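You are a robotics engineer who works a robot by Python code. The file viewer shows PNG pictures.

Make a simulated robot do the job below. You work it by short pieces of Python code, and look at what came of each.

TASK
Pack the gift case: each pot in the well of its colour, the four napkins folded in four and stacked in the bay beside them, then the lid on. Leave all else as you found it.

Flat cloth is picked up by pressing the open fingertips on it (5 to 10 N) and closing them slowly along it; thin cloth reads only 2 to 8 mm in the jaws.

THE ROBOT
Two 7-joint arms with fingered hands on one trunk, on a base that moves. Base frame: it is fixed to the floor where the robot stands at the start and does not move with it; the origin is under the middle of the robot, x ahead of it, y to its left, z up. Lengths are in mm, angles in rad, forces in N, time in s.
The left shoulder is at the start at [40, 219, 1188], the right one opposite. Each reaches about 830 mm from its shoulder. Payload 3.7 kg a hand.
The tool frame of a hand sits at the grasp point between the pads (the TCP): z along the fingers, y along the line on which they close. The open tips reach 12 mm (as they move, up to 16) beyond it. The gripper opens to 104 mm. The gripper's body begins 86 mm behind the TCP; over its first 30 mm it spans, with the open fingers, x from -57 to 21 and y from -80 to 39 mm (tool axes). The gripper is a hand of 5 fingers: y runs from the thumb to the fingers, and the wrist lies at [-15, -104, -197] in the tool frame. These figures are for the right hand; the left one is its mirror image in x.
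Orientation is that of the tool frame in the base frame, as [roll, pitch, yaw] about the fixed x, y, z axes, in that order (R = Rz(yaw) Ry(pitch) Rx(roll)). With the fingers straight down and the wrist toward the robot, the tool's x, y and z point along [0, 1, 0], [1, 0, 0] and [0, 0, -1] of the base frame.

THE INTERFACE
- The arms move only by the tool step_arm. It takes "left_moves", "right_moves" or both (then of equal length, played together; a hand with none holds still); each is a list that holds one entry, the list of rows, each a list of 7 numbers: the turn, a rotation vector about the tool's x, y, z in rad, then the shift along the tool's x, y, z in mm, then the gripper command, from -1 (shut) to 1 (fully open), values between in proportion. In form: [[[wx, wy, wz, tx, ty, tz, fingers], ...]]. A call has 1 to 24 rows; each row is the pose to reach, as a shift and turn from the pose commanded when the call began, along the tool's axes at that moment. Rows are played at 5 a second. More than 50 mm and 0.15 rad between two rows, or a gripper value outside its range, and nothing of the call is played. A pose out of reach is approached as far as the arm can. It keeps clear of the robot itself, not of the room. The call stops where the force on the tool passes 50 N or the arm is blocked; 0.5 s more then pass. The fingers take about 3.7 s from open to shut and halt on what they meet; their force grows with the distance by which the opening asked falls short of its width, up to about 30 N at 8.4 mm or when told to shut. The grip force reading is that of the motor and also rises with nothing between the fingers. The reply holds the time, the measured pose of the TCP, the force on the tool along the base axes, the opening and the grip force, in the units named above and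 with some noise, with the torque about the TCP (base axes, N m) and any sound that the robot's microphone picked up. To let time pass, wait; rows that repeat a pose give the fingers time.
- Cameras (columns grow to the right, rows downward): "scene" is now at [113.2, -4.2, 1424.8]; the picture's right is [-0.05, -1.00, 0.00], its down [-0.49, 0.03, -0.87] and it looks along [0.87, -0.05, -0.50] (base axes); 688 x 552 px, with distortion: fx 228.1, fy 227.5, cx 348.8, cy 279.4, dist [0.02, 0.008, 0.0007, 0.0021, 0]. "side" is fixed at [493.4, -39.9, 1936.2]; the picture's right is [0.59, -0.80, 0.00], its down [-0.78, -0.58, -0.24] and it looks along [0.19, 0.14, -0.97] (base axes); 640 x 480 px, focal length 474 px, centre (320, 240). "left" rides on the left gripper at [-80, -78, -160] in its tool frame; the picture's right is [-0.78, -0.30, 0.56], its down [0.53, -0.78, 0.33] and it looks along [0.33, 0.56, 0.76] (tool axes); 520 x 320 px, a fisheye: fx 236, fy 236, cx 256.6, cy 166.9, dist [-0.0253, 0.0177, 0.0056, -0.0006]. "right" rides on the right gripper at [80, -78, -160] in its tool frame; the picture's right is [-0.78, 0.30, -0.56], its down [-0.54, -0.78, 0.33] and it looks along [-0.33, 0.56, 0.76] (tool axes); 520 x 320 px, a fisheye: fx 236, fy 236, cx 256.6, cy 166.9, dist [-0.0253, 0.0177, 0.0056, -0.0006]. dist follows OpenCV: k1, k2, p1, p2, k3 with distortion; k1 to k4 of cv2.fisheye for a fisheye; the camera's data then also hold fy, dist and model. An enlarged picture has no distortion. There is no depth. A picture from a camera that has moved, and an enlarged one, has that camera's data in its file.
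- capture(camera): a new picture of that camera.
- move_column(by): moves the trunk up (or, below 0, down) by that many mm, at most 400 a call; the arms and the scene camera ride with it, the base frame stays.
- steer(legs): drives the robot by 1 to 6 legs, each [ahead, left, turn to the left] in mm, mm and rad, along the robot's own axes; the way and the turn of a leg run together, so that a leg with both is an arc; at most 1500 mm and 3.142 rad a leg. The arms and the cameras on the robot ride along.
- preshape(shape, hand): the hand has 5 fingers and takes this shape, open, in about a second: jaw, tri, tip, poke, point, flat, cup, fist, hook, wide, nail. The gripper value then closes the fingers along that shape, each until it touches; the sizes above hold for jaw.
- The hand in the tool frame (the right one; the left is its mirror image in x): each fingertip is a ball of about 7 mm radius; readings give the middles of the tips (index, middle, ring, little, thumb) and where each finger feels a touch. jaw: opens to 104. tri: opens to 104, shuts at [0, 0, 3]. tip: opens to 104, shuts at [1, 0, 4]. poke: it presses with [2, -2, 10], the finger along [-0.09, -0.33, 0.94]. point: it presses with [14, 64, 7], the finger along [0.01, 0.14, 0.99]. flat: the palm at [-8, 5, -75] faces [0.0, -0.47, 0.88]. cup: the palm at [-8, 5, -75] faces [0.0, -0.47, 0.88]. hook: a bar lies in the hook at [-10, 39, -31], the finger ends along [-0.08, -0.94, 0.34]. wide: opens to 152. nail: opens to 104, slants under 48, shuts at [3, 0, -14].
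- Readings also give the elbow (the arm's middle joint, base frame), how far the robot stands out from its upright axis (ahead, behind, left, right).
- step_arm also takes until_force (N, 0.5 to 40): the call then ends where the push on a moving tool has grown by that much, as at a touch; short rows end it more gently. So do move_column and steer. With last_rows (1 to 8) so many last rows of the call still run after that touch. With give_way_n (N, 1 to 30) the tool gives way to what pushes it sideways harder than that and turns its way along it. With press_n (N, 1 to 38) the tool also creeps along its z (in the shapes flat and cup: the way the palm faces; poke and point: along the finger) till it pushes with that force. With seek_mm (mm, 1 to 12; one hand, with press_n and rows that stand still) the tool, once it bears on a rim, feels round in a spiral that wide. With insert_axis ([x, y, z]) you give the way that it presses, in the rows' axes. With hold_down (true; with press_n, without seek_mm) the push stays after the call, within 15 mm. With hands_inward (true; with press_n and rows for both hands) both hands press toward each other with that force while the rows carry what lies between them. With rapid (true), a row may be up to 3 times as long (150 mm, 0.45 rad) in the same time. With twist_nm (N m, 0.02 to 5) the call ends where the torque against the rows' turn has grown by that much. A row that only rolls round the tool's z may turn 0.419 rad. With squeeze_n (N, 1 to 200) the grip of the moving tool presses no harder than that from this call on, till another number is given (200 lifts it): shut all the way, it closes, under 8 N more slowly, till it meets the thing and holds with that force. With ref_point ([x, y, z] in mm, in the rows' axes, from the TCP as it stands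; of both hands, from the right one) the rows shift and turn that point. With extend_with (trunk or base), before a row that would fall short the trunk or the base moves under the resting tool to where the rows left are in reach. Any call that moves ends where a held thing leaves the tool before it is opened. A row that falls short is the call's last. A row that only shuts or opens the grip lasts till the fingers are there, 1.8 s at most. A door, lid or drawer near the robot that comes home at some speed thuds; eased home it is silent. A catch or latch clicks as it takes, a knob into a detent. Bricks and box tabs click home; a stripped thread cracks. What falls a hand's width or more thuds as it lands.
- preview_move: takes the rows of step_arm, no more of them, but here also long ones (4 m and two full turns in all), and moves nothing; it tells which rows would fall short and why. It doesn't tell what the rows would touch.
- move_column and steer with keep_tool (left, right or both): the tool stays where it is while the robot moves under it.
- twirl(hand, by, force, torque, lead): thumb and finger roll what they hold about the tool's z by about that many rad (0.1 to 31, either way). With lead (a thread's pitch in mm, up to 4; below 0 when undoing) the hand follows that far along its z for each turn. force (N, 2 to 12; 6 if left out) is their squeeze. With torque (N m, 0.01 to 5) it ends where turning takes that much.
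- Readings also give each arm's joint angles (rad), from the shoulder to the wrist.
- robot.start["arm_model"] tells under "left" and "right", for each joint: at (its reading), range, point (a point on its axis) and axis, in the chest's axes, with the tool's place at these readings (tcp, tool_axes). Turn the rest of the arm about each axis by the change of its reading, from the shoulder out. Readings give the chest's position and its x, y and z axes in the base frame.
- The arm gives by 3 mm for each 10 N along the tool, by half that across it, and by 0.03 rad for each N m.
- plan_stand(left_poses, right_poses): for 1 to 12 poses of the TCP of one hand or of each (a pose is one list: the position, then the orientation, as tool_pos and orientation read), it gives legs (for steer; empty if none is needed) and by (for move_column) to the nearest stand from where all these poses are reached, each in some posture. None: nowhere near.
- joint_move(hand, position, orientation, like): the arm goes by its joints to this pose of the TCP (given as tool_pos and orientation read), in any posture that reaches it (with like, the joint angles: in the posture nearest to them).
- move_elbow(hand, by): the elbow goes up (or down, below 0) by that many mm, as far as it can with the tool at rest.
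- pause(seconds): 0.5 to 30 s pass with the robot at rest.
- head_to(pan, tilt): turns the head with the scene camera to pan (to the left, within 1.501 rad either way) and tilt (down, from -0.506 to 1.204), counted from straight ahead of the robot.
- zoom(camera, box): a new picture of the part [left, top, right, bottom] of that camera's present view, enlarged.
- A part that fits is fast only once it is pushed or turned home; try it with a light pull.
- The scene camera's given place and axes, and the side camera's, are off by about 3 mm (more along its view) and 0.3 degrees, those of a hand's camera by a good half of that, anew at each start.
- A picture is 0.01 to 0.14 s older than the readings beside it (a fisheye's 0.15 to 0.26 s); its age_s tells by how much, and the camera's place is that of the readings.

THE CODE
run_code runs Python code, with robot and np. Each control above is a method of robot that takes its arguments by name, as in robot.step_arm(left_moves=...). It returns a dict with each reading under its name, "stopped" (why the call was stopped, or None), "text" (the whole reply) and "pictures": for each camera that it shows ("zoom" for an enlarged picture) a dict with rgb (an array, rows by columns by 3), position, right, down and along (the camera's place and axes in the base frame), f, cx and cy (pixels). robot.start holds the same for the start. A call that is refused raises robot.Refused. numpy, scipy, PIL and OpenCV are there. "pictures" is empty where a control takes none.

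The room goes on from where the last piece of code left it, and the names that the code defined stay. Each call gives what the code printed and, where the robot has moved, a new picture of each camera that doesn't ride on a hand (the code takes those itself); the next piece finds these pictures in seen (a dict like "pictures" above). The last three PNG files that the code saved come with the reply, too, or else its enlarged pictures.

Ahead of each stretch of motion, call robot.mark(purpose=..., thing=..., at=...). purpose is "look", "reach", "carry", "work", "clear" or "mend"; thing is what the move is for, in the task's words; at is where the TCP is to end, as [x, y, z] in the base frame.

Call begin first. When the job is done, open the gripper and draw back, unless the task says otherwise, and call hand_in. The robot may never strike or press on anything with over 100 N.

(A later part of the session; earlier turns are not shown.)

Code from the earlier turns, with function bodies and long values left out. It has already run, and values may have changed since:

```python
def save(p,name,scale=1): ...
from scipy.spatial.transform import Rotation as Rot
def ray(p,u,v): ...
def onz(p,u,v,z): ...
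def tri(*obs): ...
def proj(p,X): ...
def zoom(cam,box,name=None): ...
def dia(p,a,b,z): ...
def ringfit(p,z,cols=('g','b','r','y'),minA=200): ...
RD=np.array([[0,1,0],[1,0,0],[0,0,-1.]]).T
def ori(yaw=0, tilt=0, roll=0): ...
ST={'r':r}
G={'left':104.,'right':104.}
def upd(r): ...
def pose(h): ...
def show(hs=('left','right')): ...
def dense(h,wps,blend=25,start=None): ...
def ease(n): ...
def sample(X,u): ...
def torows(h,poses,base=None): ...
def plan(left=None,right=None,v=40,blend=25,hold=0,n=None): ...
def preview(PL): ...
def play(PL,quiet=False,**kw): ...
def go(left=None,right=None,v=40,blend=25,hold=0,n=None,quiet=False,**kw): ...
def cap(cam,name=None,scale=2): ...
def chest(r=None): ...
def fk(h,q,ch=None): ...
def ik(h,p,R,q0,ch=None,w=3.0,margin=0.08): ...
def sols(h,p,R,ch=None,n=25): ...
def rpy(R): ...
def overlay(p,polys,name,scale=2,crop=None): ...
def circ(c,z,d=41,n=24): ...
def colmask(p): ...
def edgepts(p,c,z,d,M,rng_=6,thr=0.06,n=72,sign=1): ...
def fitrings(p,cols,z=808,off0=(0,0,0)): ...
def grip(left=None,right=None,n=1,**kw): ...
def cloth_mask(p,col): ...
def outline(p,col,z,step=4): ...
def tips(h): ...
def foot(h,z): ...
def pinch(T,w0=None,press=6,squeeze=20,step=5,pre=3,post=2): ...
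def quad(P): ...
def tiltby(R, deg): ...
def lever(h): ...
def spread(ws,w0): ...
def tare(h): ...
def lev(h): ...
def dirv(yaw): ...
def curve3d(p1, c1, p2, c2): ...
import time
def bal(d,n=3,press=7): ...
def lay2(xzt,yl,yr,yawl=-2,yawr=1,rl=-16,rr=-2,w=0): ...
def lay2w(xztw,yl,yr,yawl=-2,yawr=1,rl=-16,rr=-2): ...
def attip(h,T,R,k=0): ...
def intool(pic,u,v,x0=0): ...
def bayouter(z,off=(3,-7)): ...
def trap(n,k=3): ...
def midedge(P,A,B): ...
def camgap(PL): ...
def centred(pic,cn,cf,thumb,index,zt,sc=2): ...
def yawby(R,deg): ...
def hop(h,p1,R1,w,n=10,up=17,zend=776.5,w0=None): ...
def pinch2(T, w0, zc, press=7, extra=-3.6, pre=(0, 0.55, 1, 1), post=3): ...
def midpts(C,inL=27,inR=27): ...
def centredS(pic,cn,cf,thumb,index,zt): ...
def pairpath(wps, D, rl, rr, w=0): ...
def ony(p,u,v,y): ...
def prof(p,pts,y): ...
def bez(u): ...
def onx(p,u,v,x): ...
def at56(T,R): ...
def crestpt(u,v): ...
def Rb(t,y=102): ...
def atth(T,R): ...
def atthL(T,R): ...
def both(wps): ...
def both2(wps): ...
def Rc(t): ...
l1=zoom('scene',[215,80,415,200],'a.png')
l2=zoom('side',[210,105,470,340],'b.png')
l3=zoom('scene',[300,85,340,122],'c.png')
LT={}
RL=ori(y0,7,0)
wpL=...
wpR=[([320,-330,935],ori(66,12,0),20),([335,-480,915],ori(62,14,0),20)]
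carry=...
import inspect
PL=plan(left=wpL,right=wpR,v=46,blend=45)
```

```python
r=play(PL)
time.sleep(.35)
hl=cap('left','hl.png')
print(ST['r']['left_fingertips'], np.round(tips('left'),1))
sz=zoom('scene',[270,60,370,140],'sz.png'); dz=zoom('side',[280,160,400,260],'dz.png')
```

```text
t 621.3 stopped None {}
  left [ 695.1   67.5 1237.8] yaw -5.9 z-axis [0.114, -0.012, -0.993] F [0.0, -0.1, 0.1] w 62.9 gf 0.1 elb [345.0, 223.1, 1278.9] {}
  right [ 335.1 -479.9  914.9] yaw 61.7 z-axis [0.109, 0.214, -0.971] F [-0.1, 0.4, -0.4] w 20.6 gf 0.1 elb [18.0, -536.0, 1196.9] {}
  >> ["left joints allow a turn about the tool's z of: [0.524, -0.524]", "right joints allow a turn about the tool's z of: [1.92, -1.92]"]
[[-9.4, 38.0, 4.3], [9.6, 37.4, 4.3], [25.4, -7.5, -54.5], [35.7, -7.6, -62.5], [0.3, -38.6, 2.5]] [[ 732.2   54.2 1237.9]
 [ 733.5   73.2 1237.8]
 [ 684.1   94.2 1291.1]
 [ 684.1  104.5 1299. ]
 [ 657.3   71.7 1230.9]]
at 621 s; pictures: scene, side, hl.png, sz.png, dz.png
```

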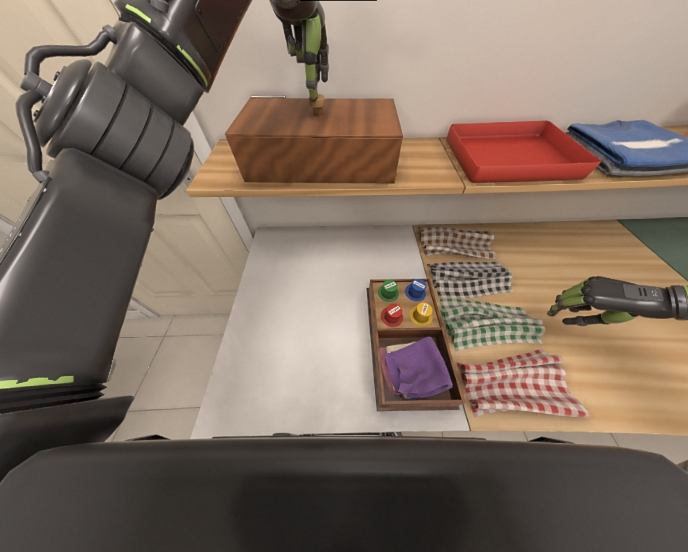

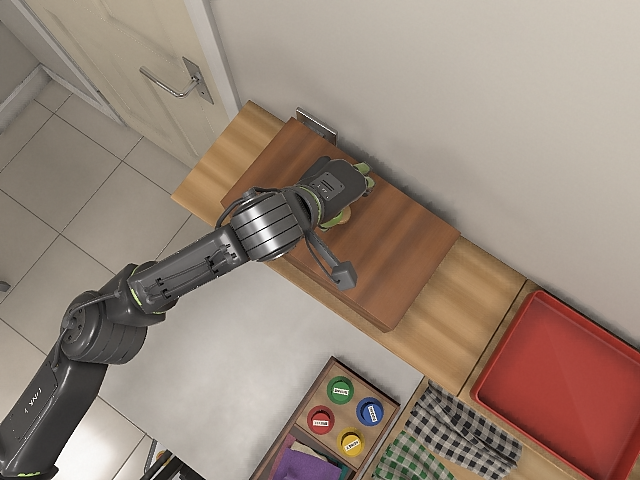

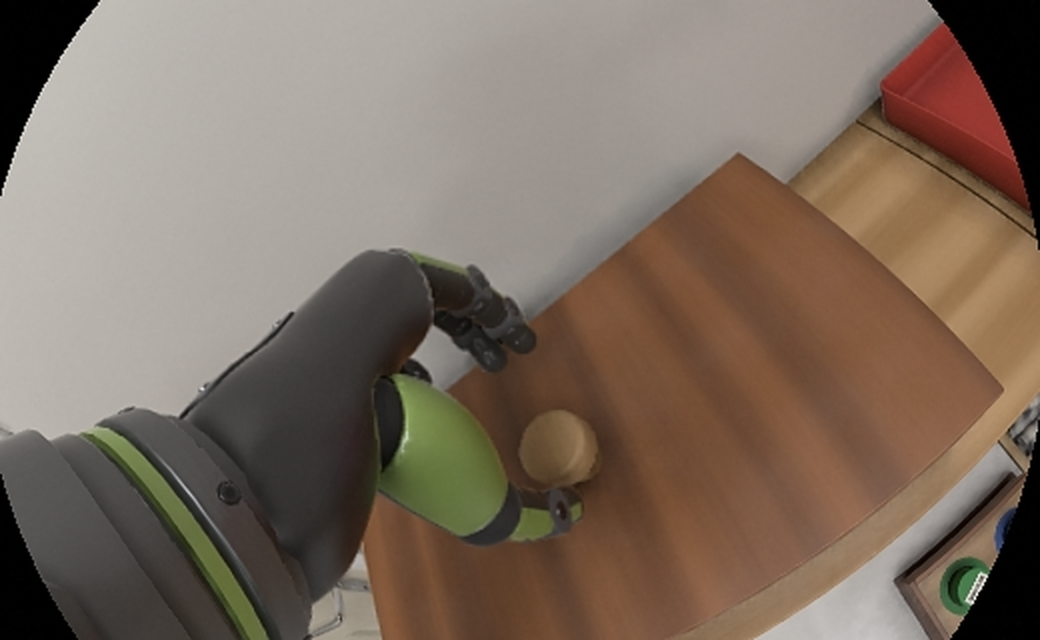

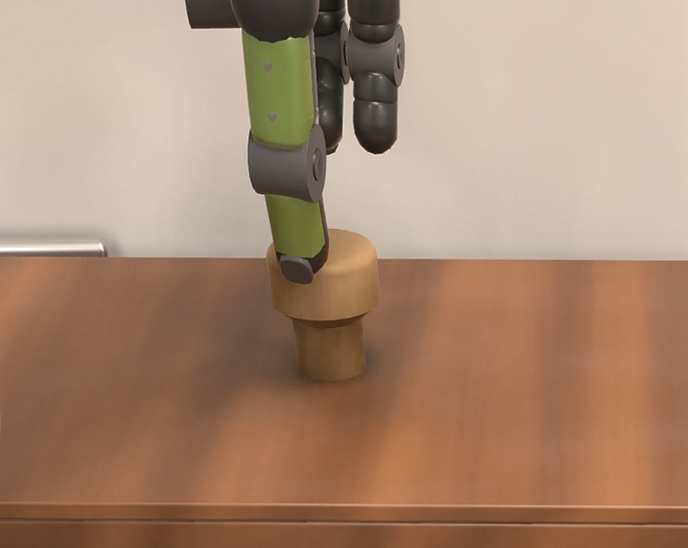

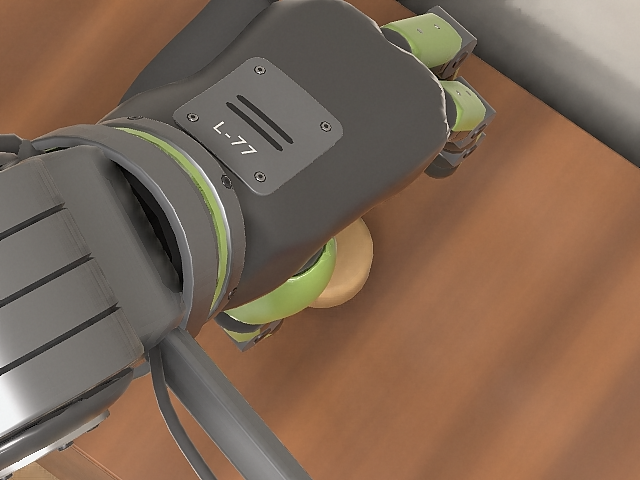

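```python
hl=cap('left')
print(hl['position'],hl.get('age_s'))
kz=zoom('left',[235,145,315,265],'kz.png')
print(kz['rgb'].shape, kz['position'])
p,R=pose('left'); print(p, ST['r']['left_joint angles'], ST['r']['chest position'], ST['r']['trunk travel left (down, up)'])
th=np.linspace(0,2*np.pi,60)
circ=lambda c,r: np.c_[c[0]+r*np.cos(th),c[1]+r*np.sin(th),np.full(len(th),c[2])]
overlay(kz,[circ((692.2,66.4,1218),15.5),circ((692.2,66.4,1202),17),tips('left')],'kzo.png',scale=2)
```

```text
[ 592.3   -2.3 1387.8] 0.24
(520, 520, 3) [ 592.3   -2.3 1387.8]
[ 695.1   67.5 1237.8] [1.827, 0.068, -1.044, 0.661, 0.958, -1.408, 0.419] [2.4, -2.6, 1188.7] [-426.0, 45.0]
at 621 s; pictures: kz.png, kzo.png
```

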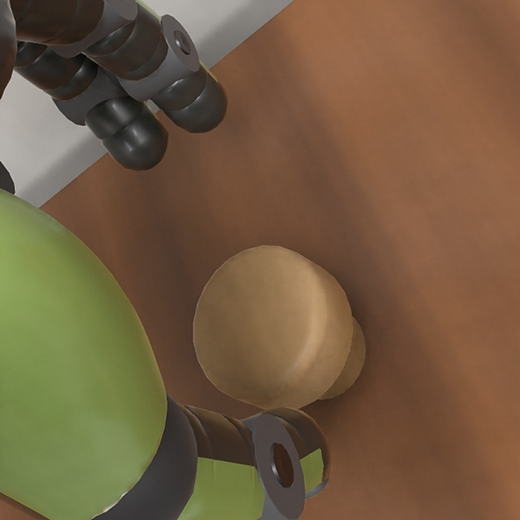

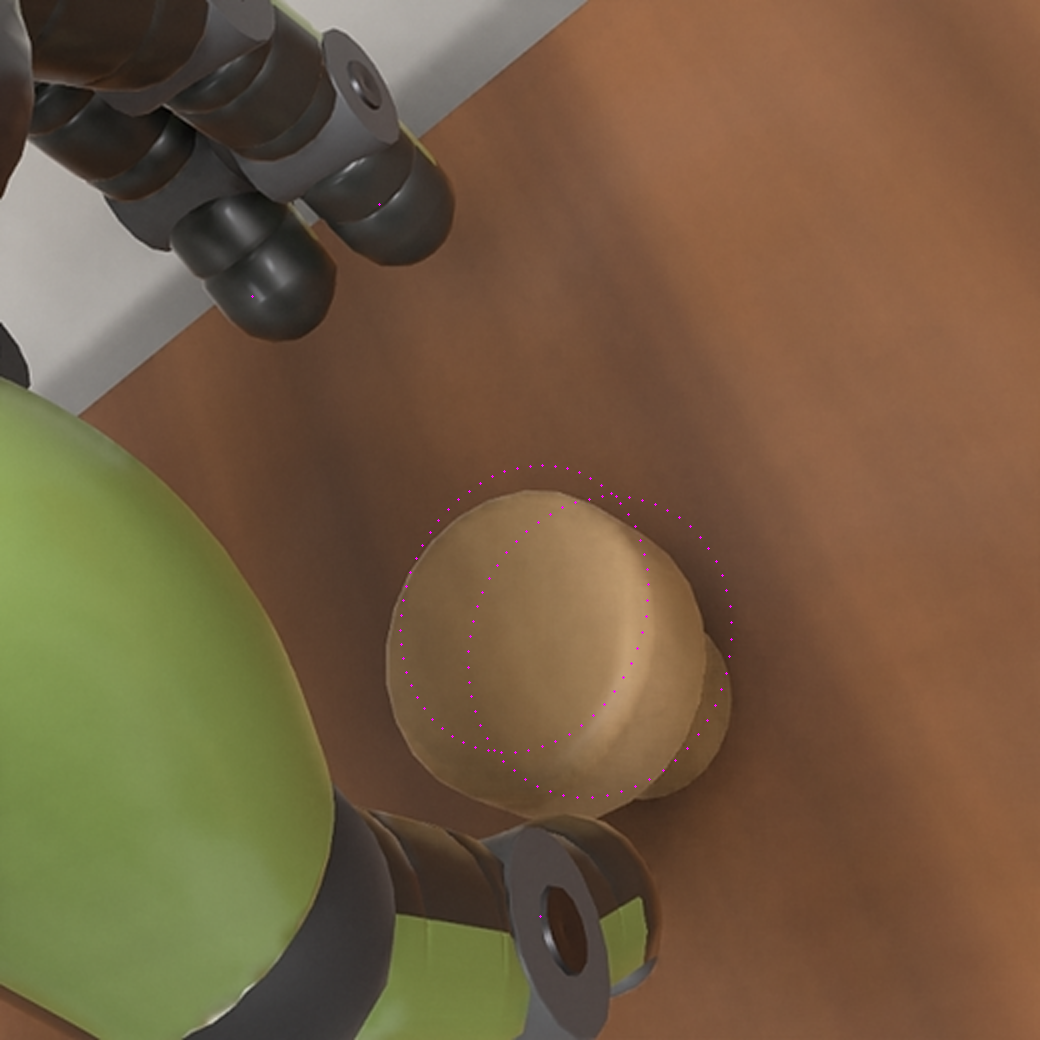

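```python
T=tips('left')
print('index',onx(sz,376,133,T[0][0]).round(1),T[0].round(1))
print('middle',onx(sz,322,134,T[1][0]).round(1),T[1].round(1))
print('thumb',onx(sz,303,256,T[4][0]).round(1),T[4].round(1))
print('knob top',onx(sz,323,251,692.2).round(1))
print('tri knob',tri((sz,323,251),(kz,256,317)))
print('tri index',tri((sz,376,133),(kz,199,104)))
print('tri middle',tri((sz,322,134),(kz,140,141)))
for z in (1216,1218,1220,1222): print(z,onz(kz,256,317,z).round(1))
print(sz['position'],l1['position'])
overlay(sz,[circ((692.2,66.4,1218),15.5),circ((692.2,66.4,1202),17),T],'szo.png',scale=2)
```

```text
index [ 732.2   50.7 1235.8] [ 732.2   54.2 1237.9]
middle [ 733.5   67.8 1235.2] [ 733.5   73.2 1237.8]
thumb [ 657.3   68.1 1226.1] [ 657.3   71.7 1230.9]
knob top [ 692.2   66.2 1217.2]
tri knob (array([ 689.07,   66.97, 1218.57]), array([1.22, 1.22]))
tri index (array([ 730.71,   51.65, 1236.52]), array([1.1, 1.1]))
tri middle (array([ 733.88,   68.94, 1235.67]), array([1.17, 1.17]))
1216 [ 690.8   69.4 1216. ]
1218 [ 689.7   68.5 1218. ]
1220 [ 688.5   67.7 1220. ]
1222 [ 687.4   66.9 1222. ]
[  95.5   -2.9 1390. ] [  92.6    0.3 1390.4]
at 621 s; pictures: szo.png
```

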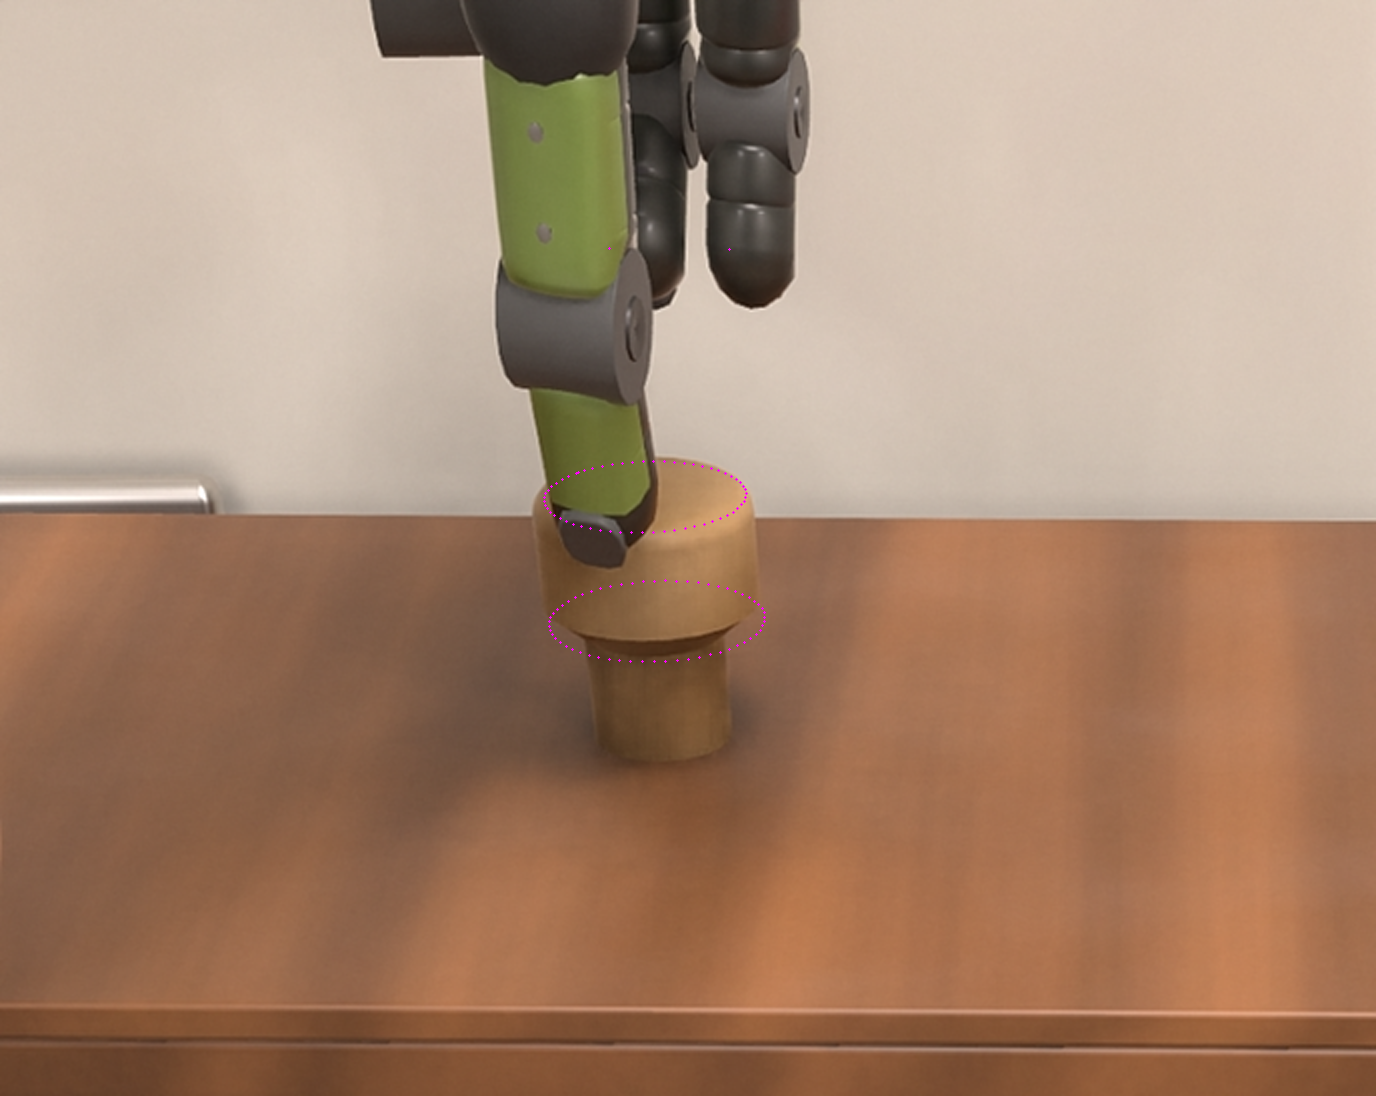

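```python
tare('left')
KG=np.array([688.6,70.2,1216.])
robot.mark(purpose='reach',thing='lid',at=KG.tolist())
r=go(left=[(KG+[0,0,12],RL,56),(KG,RL,46)],n=4,blend=5,squeeze_n=200)
r=grip(left=0,n=1); show(('left',))
print(r['text'])
time.sleep(.3)
kz=zoom('left',[215,125,315,245],'kz.png'); sz=zoom('scene',[290,75,350,125],'sz.png')
```

```text
t 622.6 stopped None {}
  left [ 688.6   70.2 1215.7] yaw -5.9 z-axis [0.125, -0.009, -0.992] F [0.0, 0.1, 0.0] w 45.2 gf 0.1 elb [348.1, 249.2, 1260.9] {}
  >> ["left joints allow a turn about the tool's z of: [0.698, -0.698]"]
t 624.3 stopped None {}
  left [ 688.4   69.8 1215.8] yaw -6.0 z-axis [0.123, -0.01, -0.992] F [-0.2, 0.3, 0.2] w 22.9 gf 30.0 elb [348.1, 249.2, 1260.9] {'left_touch': [[-7.7, 15.9, 3.5], [8.2, 15.9, 3.5], None, None, [-0.6, -14.5, 3.1]]}
time_s: 624.3
left_tool_pos: [688.4, 69.8, 1215.8]
left_orientation: [3.018, -0.003, 1.466]
left_ft_force: [-0.2, 0.3, 0.2]
left_mean force: [0.26, -0.06, 0.25]
left_wrist_torque: [0.03, 0.0, 0.01]
left_width: 22.9
left_grasp_force: 30.0
left_shape: tri
left_fingertips: [[-11.2, 18.7, 3.8], [10.5, 19.7, 3.0], [24.8, -6.5, -60.8], [36.1, -7.4, -66.8], [-0.3, -18.8, 2.2]]
left_touch: [[-7.7, 15.9, 3.5], [8.2, 15.9, 3.5], -, -, [-0.6, -14.5, 3.1]]
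left_joint angles: [1.772, 0.148, -1.093, 0.838, 0.972, -1.41, 0.508]
left_elbow: [348.1, 249.2, 1260.9]
right_tool_pos: [335.0, -480.3, 914.8]
right_orientation: [2.899, -0.005, 2.649]
right_ft_force: [0.1, 0.3, -0.2]
right_mean force: [0.16, 0.38, -0.24]
right_wrist_torque: [-0.01, 0.0, 0.0]
right_width: 20.6
right_grasp_force: 0.1
right_shape: tip
right_fingertips: [[-0.4, 16.0, 3.8], [-7.0, -3.2, -46.9], [-24.8, -6.9, -55.3], [-35.8, -9.5, -61.4], [0.4, -18.4, 2.6]]
right_joint angles: [1.213, 1.707, -1.623, 1.499, 2.634, -1.122, -1.737]
right_elbow: [17.8, -536.1, 1197.0]
left joints allow a turn about the tool's z of: [0.698, -0.698]
trunk travel left (down, up): [-426.0, 45.0]
robot x, y, heading: [-1.4, -1.4, 0.001]
stands out: [740.0, 320.0, 320.0, 680.0]
chest position: [2.3, -2.7, 1188.6]
chest axes: [[1.0, 0.0, -0.002], [0.0, 1.0, 0.0022], [0.002, -0.0022, 1.0]]
head pan, tilt: [0.002, 0.948]
at 624 s; pictures: scene, side, kz.png, sz.png
```

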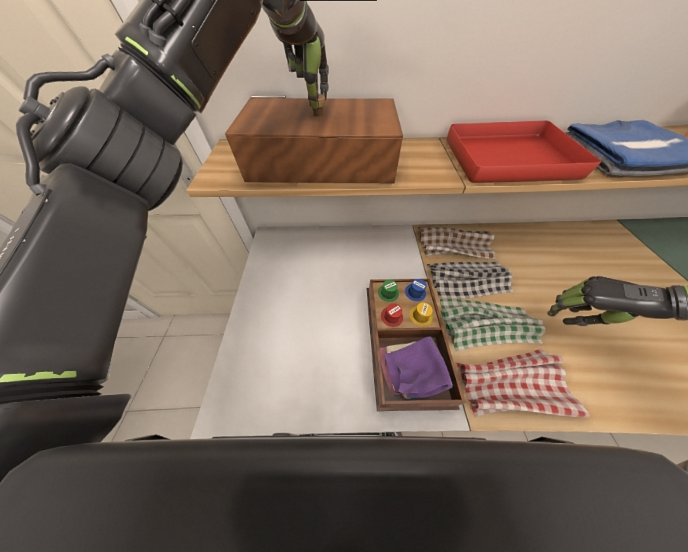

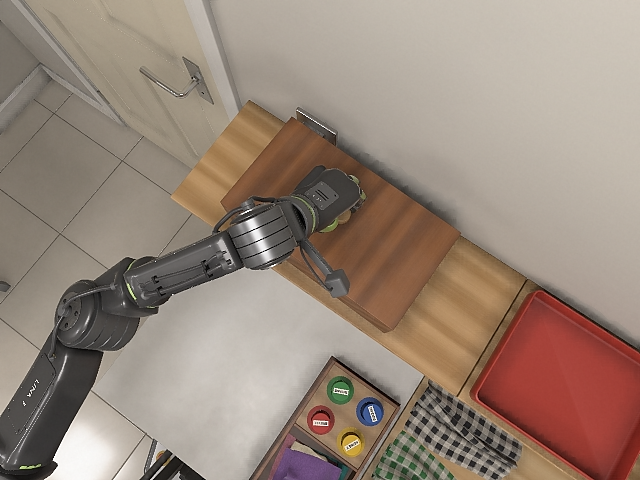

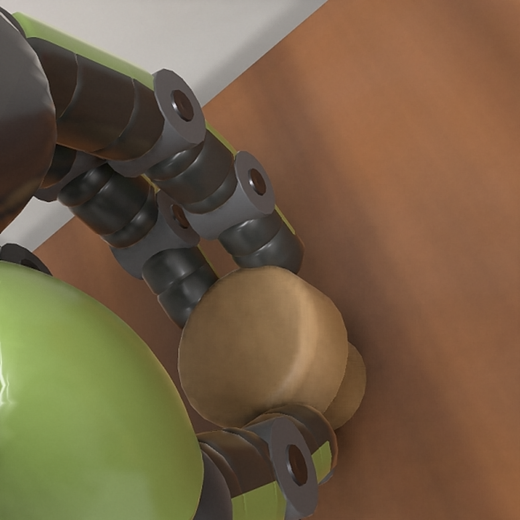

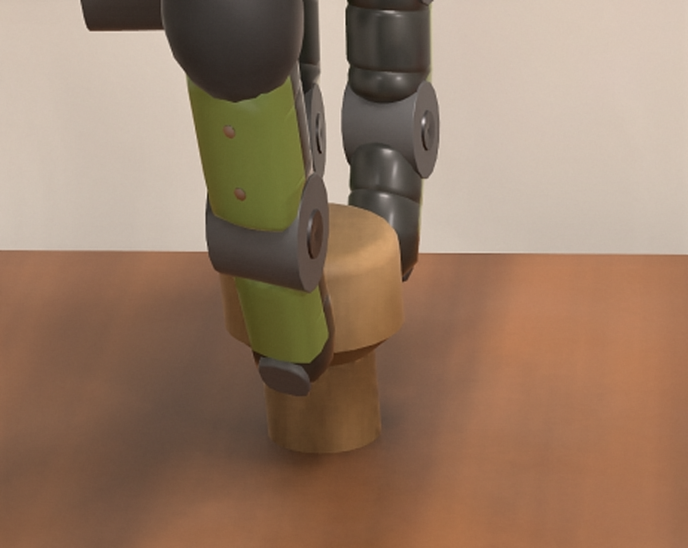

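```python
tare('left'); F0=np.array(ST['r']['left_mean force']); T0=np.array(ST['r']['left_wrist_torque'])
pG,RG=pose('left')
robot.mark(purpose='carry',thing='lid',at=[341,-164,990])
r=go(left=[(pG+[-1,0,14],RL,0),(pG+[-14,0,24],RL,0)],n=5,blend=8)
print(r['left_wrist_torque'],r['left_fingertips'],r['left_touch'])
time.sleep(.3)
m1=zoom('scene',[215,60,415,200],'m1.png'); m2=zoom('side',[200,95,480,345],'m2.png'); hl=cap('left','hl.png')
```

```text
t 625.6 stopped None {}
  left [ 674.7   69.9 1239.9] yaw -6.0 z-axis [0.123, -0.011, -0.992] F [-0.3, 0.0, -4.3] w 22.3 gf 30.3 elb [345.0, 251.9, 1272.1] {'left_touch': [[-8.4, 16.2, 4.0], [7.3, 15.2, 3.8], None, None, [-0.9, -14.8, 2.7]]}
  >> ["left joints allow a turn about the tool's z of: [0.698, -0.873]"]
[0.03, -0.03, 0.02] [[-9.9, 19.5, 3.6], [9.3, 20.2, 4.3], [25.6, -4.1, -65.8], [36.4, -5.2, -70.2], [-0.3, -18.8, 2.2]] [[-8.4, 16.2, 4.0], [7.3, 15.2, 3.8], None, None, [-0.9, -14.8, 2.7]]
at 626 s; pictures: scene, side, m1.png, m2.png, hl.png
```

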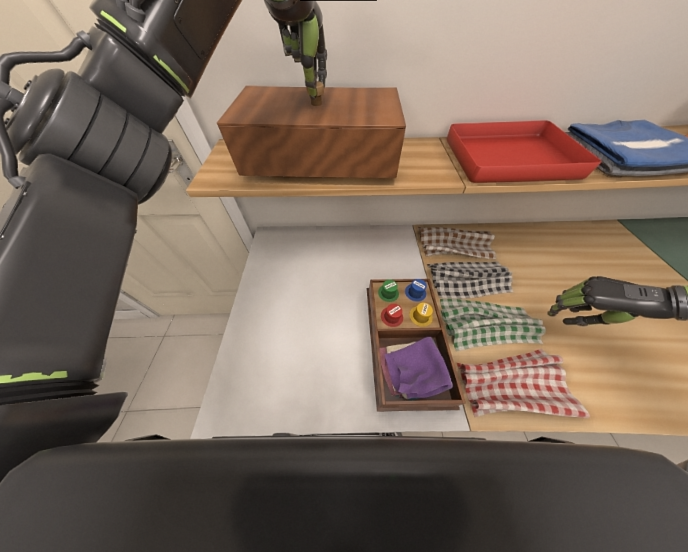

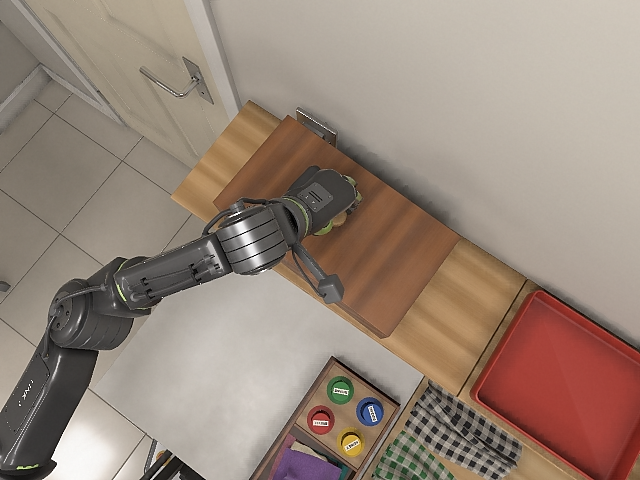

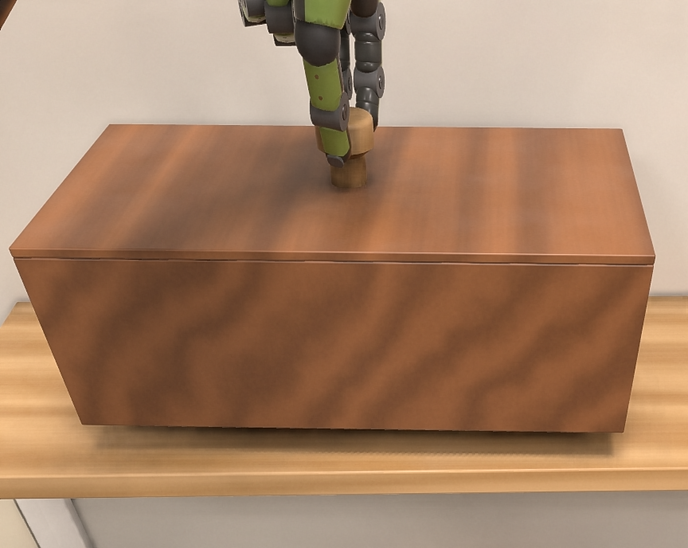

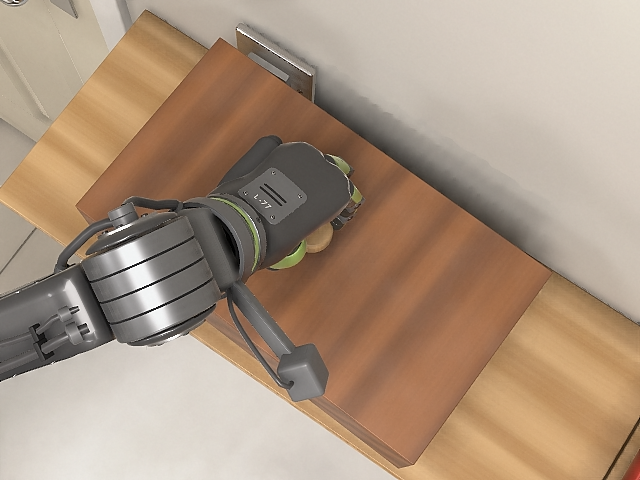

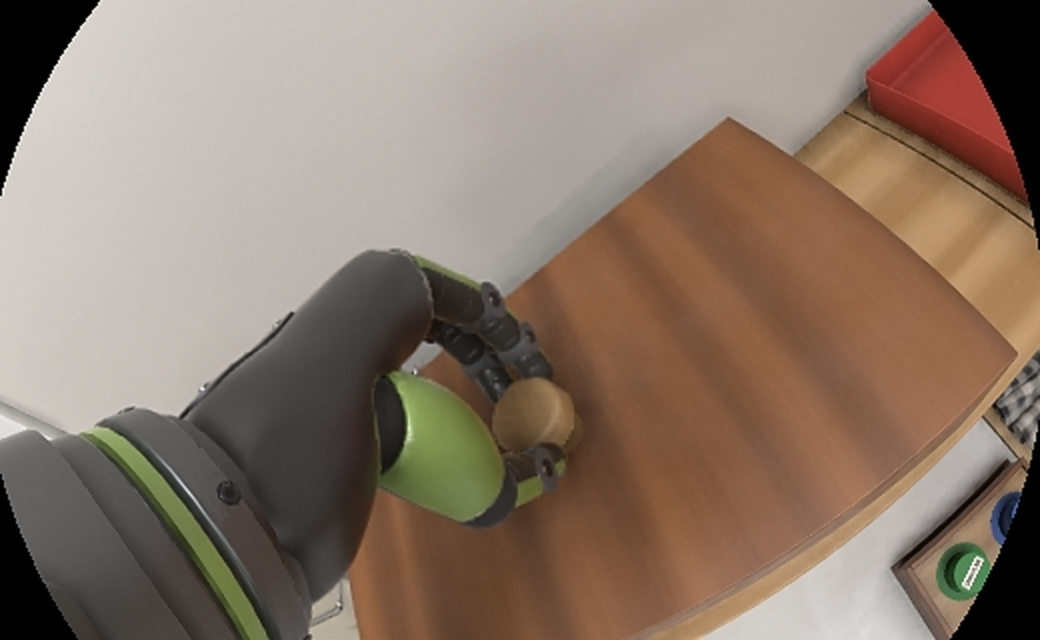

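```python
from scipy.optimize import least_squares
LL,LW,LH=350.5,195.,102.5
# lid frame: origin top centre, x short axis (far +), y long axis (left +), z up
LC={'fl':(LW/2,LL/2,0),'fr':(LW/2,-LL/2,0),'nr':(-LW/2,-LL/2,0),'nl':(-LW/2,LL/2,0)}
for k in list(LC): LC[k+'b']=(LC[k][0],LC[k][1],-LH)
LC={k:np.array(v,float) for k,v in LC.items()}
def fitlid(obs,x0):
    def res(x):
        Rm=Rot.from_euler('ZYX',x[3:],degrees=True).as_matrix()
        return np.concatenate([(proj(p,x[:3]+Rm@LC[k])[0]-[u,v]) for p,k,u,v in obs])
    s=least_squares(res,x0); return s.x,res(s.x).round(1)
o1=[(m1,'fl',109,124),(m1,'fr',622,129),(m1,'nr',655,256),(m1,'nl',9,249),(m1,'nlb',82,424),(m1,'nrb',624,432)]
o2=[(m2,'fl',221,38),(m2,'fr',553,271),(m2,'nr',414,464),(m2,'nl',76,205)]
x0=[676,66,1210,0,0,0]
for o in (o1,o2,o1+o2):
    x,e=fitlid(o,x0); print(x.round(2),e)
print(pose('left')[0]); print(LT)
print(l1['rgb'].shape,l2['rgb'].shape,l3['rgb'].shape,l2['position'],l3['position'])
```

```text
[ 676.18   66.49 1210.53   -1.33   -0.77    0.17] [-0.2 -0.1 -0.1 -0.3  0.2 -0.7  0.1 -1.1  1.   1.4 -1.1  1.2]
[ 679.51   66.95 1209.21   -1.34   -0.59   -1.24] [-0.7  0.1  0.5  0.6 -0.1 -0.5  0.2 -0.2]
[ 678.63   66.47 1209.75   -1.13   -0.77    0.26] [ 0.3 -0.1 -1.3  0.1 -0.3 -0.9  2.3 -1.5  2.3  0.5 -1.6  0.1 -2.1 -1.6 -0.7  2.  -0.1  0.6 -1.5  0. ]
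[ 674.7   69.9 1239.9]
{'nl': array([ 595.32,  242.5 , 1185.83]), 'nr': array([ 593.75, -108.53, 1184.31]), 'fr': array([ 788.11, -109.99, 1185.99]), 'fl': array([ 790.57,  239.92, 1187.42])}
(548, 688, 3) (480, 640, 3) (548, 688, 3) [ 493.4  -39.9 1936.2] [  92.6    0.3 1390.4]
at 626 s; pictures: none, as the robot has not moved
```

```python
AM=robot.start['arm_model']['left']
print(AM)
print(robot.start['left_joint angles'],robot.start['left_elbow'],robot.start['left_tool_pos'])
rr=robot.preview_move(left_moves=[torows('left',[(np.array([445,50,1236.]),RL,0)])]); print(rr.keys(), rr['text'])
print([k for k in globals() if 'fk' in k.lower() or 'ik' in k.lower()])
```

```text
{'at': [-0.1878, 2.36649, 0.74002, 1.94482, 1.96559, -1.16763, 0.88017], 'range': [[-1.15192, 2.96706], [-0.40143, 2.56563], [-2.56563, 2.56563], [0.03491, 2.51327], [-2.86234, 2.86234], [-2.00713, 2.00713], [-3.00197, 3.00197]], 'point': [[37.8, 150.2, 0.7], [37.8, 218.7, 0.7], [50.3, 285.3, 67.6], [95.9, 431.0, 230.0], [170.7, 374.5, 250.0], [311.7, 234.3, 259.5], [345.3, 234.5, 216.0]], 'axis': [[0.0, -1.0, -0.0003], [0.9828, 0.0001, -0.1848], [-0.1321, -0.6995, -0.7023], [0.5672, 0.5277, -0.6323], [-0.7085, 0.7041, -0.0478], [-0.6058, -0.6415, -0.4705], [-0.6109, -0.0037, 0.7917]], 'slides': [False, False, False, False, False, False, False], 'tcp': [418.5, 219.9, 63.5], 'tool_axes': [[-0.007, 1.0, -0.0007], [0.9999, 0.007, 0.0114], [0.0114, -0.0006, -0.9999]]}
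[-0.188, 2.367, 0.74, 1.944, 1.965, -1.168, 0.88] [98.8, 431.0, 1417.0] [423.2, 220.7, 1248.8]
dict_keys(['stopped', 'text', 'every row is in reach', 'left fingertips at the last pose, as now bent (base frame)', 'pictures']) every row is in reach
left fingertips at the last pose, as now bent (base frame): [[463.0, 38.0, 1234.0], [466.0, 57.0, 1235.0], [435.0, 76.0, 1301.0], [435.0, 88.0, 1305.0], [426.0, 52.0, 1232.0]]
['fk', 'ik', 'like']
at 626 s; pictures: scene, side
```

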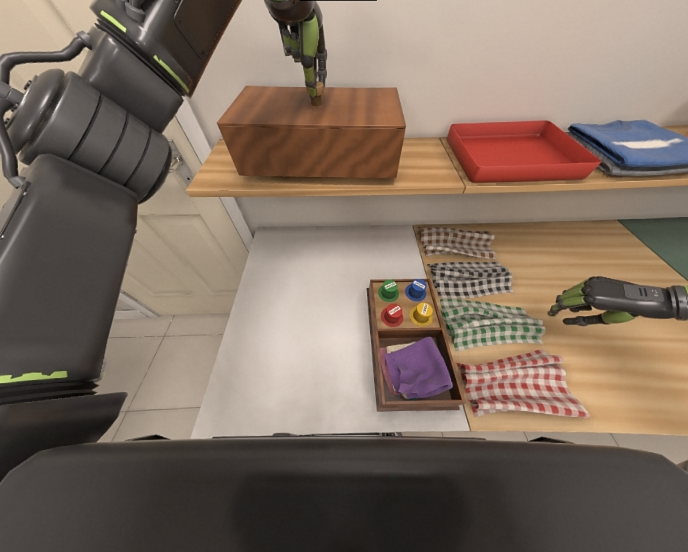

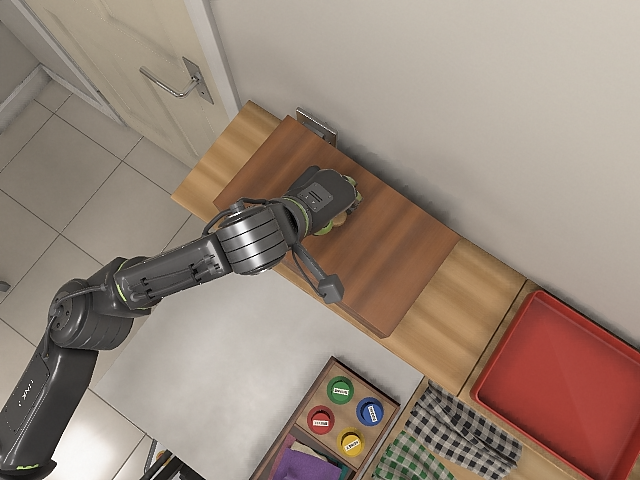

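```python
AMp=np.array(AM['point']);AMa=np.array(AM['axis']);AMa/=np.linalg.norm(AMa,axis=1)[:,None];AMq=np.array(AM['at']);AMr=np.array(AM['range'])
CH=np.array([1.0,-1.,1188.7])
def fkL(q):
    Rm=np.eye(3);t=np.zeros(3);pts=[]
    for i in range(7):
        pts.append(Rm@AMp[i]+t)
        Ri=Rot.from_rotvec(AMa[i]*(q[i]-AMq[i])).as_matrix()
        t=Rm@(AMp[i]-Ri@AMp[i])+t; Rm=Rm@Ri
    return Rm@np.array(AM['tcp'])+t+CH, Rm@np.array(AM['tool_axes']).T, np.array(pts)+CH
q0=np.array(ST['r']['left_joint angles']); a,b,c=fkL(q0); print(a.round(1),pose('left')[0],c.round(0))
def ikL(p,R,q,wm=0.0):
    def res(x):
        a,b,_=fkL(x); return np.r_[(a-p),300*Rot.from_matrix(b@R.T).as_rotvec(),3*(x-q),wm*(x-AMr.mean(1))/(AMr[:,1]-AMr[:,0])]
    return least_squares(res,np.clip(q,AMr[:,0]+1e-3,AMr[:,1]-1e-3),bounds=(AMr[:,0],AMr[:,1])).x
pN,RN=pose('left'); xl=np.array([677.5,66.5,1210,-1.2,-0.3,0])
Rl=Rot.from_euler('ZYX',xl[3:],degrees=True).as_matrix()
LT_R=RN.T@Rl; LT_p=RN.T@(xl[:3]+[0.5,3.7,2.3]-pN)
def lidpose(p,R): return p+R@LT_p-[0.5,2,3], R@LT_R
def dbox(X,c,Rm):
    Y=(X-c)@Rm+[0,0,LH/2]; return np.linalg.norm(np.maximum(np.abs(Y)-[LW/2,LL/2,LH/2],0),axis=1)
shelf=np.array([[x,y,z] for y in np.arange(-400,330,5) for x in (560,600,650,700) for z in (1064,1083)])
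tray=np.array([[x,y,1140] for y in np.arange(-400,-205,5) for x in np.arange(570,800,10)])
chest=np.array([[125,y,z] for y in np.arange(-170,170,10) for z in np.arange(950,1300,10)])
pots=np.array([[x,y,860] for y in np.arange(-255,-65,10) for x in np.arange(360,510,10)])
def check(PLl,wm=0.):
    q=q0.copy()
    for p,R,w in PLl:
        q=ikL(p,R,q,wm); a,b,J=fkL(q); c,Rm=lidpose(p,R)
        u=np.linspace(0,1,25)[:,None]
        arm=np.r_[J[1]+u*(J[3]-J[1]),J[3]+u*(J[5]-J[3])]
        print(p.round(0),'err %.0f'%np.linalg.norm(a-p),'elb',J[3].round(0),'arm %.0f shelf %.0f tray %.0f chest %.0f pots %.0f'%tuple(dbox(X,c,Rm).min() for X in (arm,shelf,tray,chest,pots)),q.round(2))
wpC=[((560,50,1242),ori(-6,7),0),((440,10,1240),ori(-16,7),0),((385,-45,1170),ori(-36,7),0),((352,-115,1080),ori(-68,7),0),((341,-164,1020),ori(-93.4,7),0),((341,-164,966),ori(-93.4,7),0)]
PL=plan(left=wpC,v=34,blend=45); print(len(PL['left'])); check(PL['left']); print(); check(PL['left'],3.)
print(preview(PL))
```

```text
[ 670.3   70.9 1242.9] [ 674.7   69.9 1239.9] [[  39.  149. 1189.]
 [  39.  218. 1189.]
 [ 130.  233. 1211.]
 [ 344.  251. 1273.]
 [ 418.  211. 1320.]
 [ 544.   99. 1425.]
 [ 582.   95. 1386.]]
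23
[ 663.   68. 1240.] err 0 elb [ 344.  255. 1270.] arm 188 shelf 24 tray 99 chest 440 pots 255 [ 1.8   0.17 -1.07  0.92  0.98 -1.49  0.55]
[ 639.   64. 1241.] err 0 elb [ 343.  270. 1265.] arm 179 shelf 24 tray 95 chest 415 pots 250 [ 1.78  0.22 -1.07  1.08  0.98 -1.55  0.63]
[ 606.   58. 1241.] err 0 elb [ 341.  286. 1260.] arm 165 shelf 25 tray 89 chest 383 pots 248 [ 1.77  0.27 -1.06  1.26  1.   -1.63  0.73]
[ 574.   52. 1242.] err 0 elb [ 339.  296. 1258.] arm 148 shelf 25 tray 83 chest 350 pots 248 [ 1.76  0.3  -1.05  1.4   1.02 -1.7   0.82]
[ 542.   44. 1242.] err 0 elb [ 338.  303. 1256.] arm 134 shelf 25 tray 72 chest 313 pots 248 [ 1.76  0.32 -1.03  1.53  1.05 -1.76  0.89]
[ 510.   33. 1241.] err 0 elb [ 337.  306. 1256.] arm 124 shelf 25 tray 58 chest 275 pots 248 [ 1.75  0.33 -1.01  1.64  1.08 -1.8   0.95]
[ 479.   23. 1241.] err 0 elb [ 337.  306. 1256.] arm 116 shelf 24 tray 46 chest 236 pots 247 [ 1.75  0.33 -0.99  1.74  1.12 -1.84  1.  ]
[ 449.   12. 1237.] err 0 elb [ 338.  303. 1255.] arm 112 shelf 21 tray 63 chest 198 pots 244 [ 1.75  0.32 -0.96  1.83  1.16 -1.87  1.05]
[ 427.   -3. 1223.] err 0 elb [ 341.  301. 1245.] arm 117 shelf 7 tray 94 chest 162 pots 230 [ 1.72  0.32 -0.96  1.91  1.18 -1.85  1.06]
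[ 409.  -21. 1201.] err 0 elb [ 344.  297. 1230.] arm 128 shelf 0 tray 119 chest 130 pots 208 [ 1.66  0.31 -0.96  1.98  1.18 -1.8   1.04]
[ 393.  -38. 1179.] err 0 elb [ 347.  293. 1214.] arm 139 shelf 0 tray 137 chest 101 pots 186 [ 1.61  0.29 -0.98  2.04  1.18 -1.74  1.01]
[ 381.  -53. 1159.] err 0 elb [ 348.  289. 1198.] arm 153 shelf 0 tray 143 chest 79 pots 166 [ 1.56  0.28 -1.    2.07  1.16 -1.67  0.95]
[ 375.  -67. 1141.] err 0 elb [ 349.  287. 1182.] arm 167 shelf 0 tray 142 chest 63 pots 148 [ 1.51  0.27 -1.02  2.08  1.16 -1.6   0.87]
[ 368.  -81. 1124.] err 0 elb [ 349.  283. 1167.] arm 182 shelf 0 tray 138 chest 50 pots 131 [ 1.46  0.26 -1.04  2.08  1.15 -1.53  0.78]
[ 361.  -95. 1106.] err 0 elb [ 349.  279. 1152.] arm 192 shelf 0 tray 131 chest 39 pots 113 [ 1.42  0.25 -1.07  2.07  1.15 -1.46  0.68]
[ 355. -109. 1088.] err 0 elb [ 348.  273. 1138.] arm 199 shelf 7 tray 124 chest 31 pots 95 [ 1.38  0.23 -1.09  2.04  1.16 -1.4   0.57]
[ 351. -122. 1072.] err 0 elb [ 346.  267. 1126.] arm 204 shelf 24 tray 118 chest 27 pots 79 [ 1.34  0.21 -1.12  2.01  1.19 -1.34  0.44]
[ 348. -134. 1057.] err 0 elb [ 345.  260. 1116.] arm 207 shelf 41 tray 120 chest 27 pots 63 [ 1.31  0.19 -1.14  1.95  1.23 -1.28  0.3 ]
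[ 345. -146. 1042.] err 0 elb [ 344.  251. 1106.] arm 209 shelf 58 tray 133 chest 30 pots 48 [ 1.28  0.16 -1.15  1.89  1.27 -1.24  0.16]
[ 342. -157. 1026.] err 0 elb [ 342.  241. 1097.] arm 211 shelf 77 tray 151 chest 35 pots 32 [ 1.25  0.13 -1.17  1.83  1.32 -1.21  0.01]
[ 341. -163. 1002.] err 0 elb [ 338.  238. 1083.] arm 213 shelf 102 tray 177 chest 38 pots 8 [ 1.21  0.12 -1.21  1.79  1.32 -1.18 -0.08]
[ 341. -164.  978.] err 0 elb [ 333.  240. 1070.] arm 214 shelf 124 tray 200 chest 39 pots 0 [ 1.16  0.13 -1.24  1.79  1.29 -1.14 -0.11]
[ 341. -164.  966.] err 0 elb [ 330.  241. 1064.] arm 215 shelf 135 tray 211 chest 41 pots 0 [ 1.14  0.13 -1.25  1.78  1.28 -1.13 -0.12]

[ 663.   68. 1240.] err 0 elb [ 345.  254. 1268.] arm 188 shelf 24 tray 99 chest 440 pots 255 [ 1.79  0.17 -1.06  0.92  0.97 -1.49  0.54]
[ 639.   64. 1241.] err 0 elb [ 344.  269. 1262.] arm 178 shelf 24 tray 95 chest 415 pots 250 [ 1.77  0.22 -1.04  1.08  0.96 -1.56  0.63]
[ 606.   58. 1241.] err 0 elb [ 343.  283. 1256.] arm 162 shelf 25 tray 89 chest 383 pots 248 [ 1.75  0.26 -1.03  1.26  0.97 -1.65  0.72]
[ 574.   52. 1242.] err 0 elb [ 341.  293. 1253.] arm 144 shelf 25 tray 83 chest 350 pots 248 [ 1.74  0.29 -1.01  1.4   0.99 -1.72  0.81]
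[ 542.   44. 1242.] err 0 elb [ 340.  299. 1251.] arm 129 shelf 25 tray 72 chest 313 pots 248 [ 1.73  0.31 -0.99  1.53  1.02 -1.78  0.88]
[ 510.   33. 1241.] err 0 elb [ 339.  302. 1250.] arm 119 shelf 25 tray 58 chest 275 pots 248 [ 1.73  0.32 -0.98  1.64  1.06 -1.82  0.93]
[ 479.   23. 1241.] err 0 elb [ 339.  303. 1251.] arm 112 shelf 24 tray 46 chest 236 pots 247 [ 1.74  0.32 -0.96  1.74  1.11 -1.86  0.99]
[ 449.   12. 1237.] err 0 elb [ 339.  302. 1253.] arm 110 shelf 21 tray 63 chest 198 pots 244 [ 1.74  0.32 -0.95  1.83  1.15 -1.88  1.04]
[ 427.   -3. 1223.] err 0 elb [ 340.  301. 1246.] arm 117 shelf 7 tray 94 chest 162 pots 230 [ 1.72  0.32 -0.96  1.91  1.18 -1.85  1.06]
[ 409.  -21. 1201.] err 0 elb [ 343.  299. 1233.] arm 131 shelf 0 tray 119 chest 130 pots 208 [ 1.67  0.31 -0.98  1.98  1.19 -1.78  1.04]
[ 393.  -38. 1179.] err 0 elb [ 345.  297. 1220.] arm 145 shelf 0 tray 137 chest 101 pots 186 [ 1.63  0.31 -1.    2.04  1.19 -1.71  1.02]
[ 381.  -53. 1159.] err 0 elb [ 347.  295. 1208.] arm 160 shelf 0 tray 143 chest 79 pots 166 [ 1.59  0.3  -1.03  2.07  1.19 -1.64  0.97]
[ 375.  -67. 1141.] err 0 elb [ 347.  294. 1195.] arm 176 shelf 0 tray 142 chest 63 pots 148 [ 1.56  0.3  -1.06  2.08  1.18 -1.56  0.89]
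[ 368.  -81. 1124.] err 0 elb [ 348.  291. 1182.] arm 190 shelf 0 tray 138 chest 50 pots 131 [ 1.52  0.29 -1.09  2.08  1.18 -1.48  0.8 ]
[ 361.  -95. 1106.] err 0 elb [ 348.  287. 1170.] arm 199 shelf 0 tray 131 chest 39 pots 113 [ 1.48  0.28 -1.13  2.07  1.19 -1.4   0.7 ]
[ 355. -109. 1088.] err 0 elb [ 348.  282. 1158.] arm 205 shelf 7 tray 124 chest 31 pots 95 [ 1.44  0.26 -1.16  2.04  1.2  -1.33  0.6 ]
[ 351. -122. 1072.] err 0 elb [ 348.  276. 1147.] arm 209 shelf 24 tray 118 chest 27 pots 79 [ 1.41  0.24 -1.19  2.01  1.22 -1.26  0.47]
[ 348. -134. 1057.] err 0 elb [ 348.  269. 1137.] arm 211 shelf 41 tray 120 chest 27 pots 63 [ 1.38  0.22 -1.21  1.95  1.27 -1.2   0.33]
[ 345. -146. 1042.] err 0 elb [ 348.  259. 1128.] arm 213 shelf 58 tray 133 chest 30 pots 48 [ 1.35  0.19 -1.23  1.89  1.32 -1.16  0.18]
[ 342. -157. 1026.] err 0 elb [ 347.  249. 1118.] arm 214 shelf 77 tray 151 chest 35 pots 32 [ 1.32  0.16 -1.25  1.83  1.37 -1.13  0.03]
[ 341. -163. 1002.] err 0 elb [ 344.  245. 1104.] arm 215 shelf 102 tray 177 chest 38 pots 8 [ 1.28  0.15 -1.28  1.79  1.37 -1.1  -0.06]
[ 341. -164.  978.] err 0 elb [ 340.  247. 1091.] arm 216 shelf 124 tray 200 chest 39 pots 0 [ 1.24  0.15 -1.31  1.79  1.34 -1.07 -0.08]
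[ 341. -164.  966.] err 0 elb [ 337.  248. 1084.] arm 216 shelf 135 tray 211 chest 41 pots 0 [ 1.21  0.16 -1.33  1.78  1.33 -1.05 -0.1 ]
every row is in reach
left fingertips at the last pose, as now bent (base frame): [[330.0, -184.0, 965.0], [349.0, -186.0, 966.0], [366.0, -155.0, 1032.0], [378.0, -154.0, 1036.0], [342.0, -147.0, 963.0]]
at 626 s; pictures: scene, side
```

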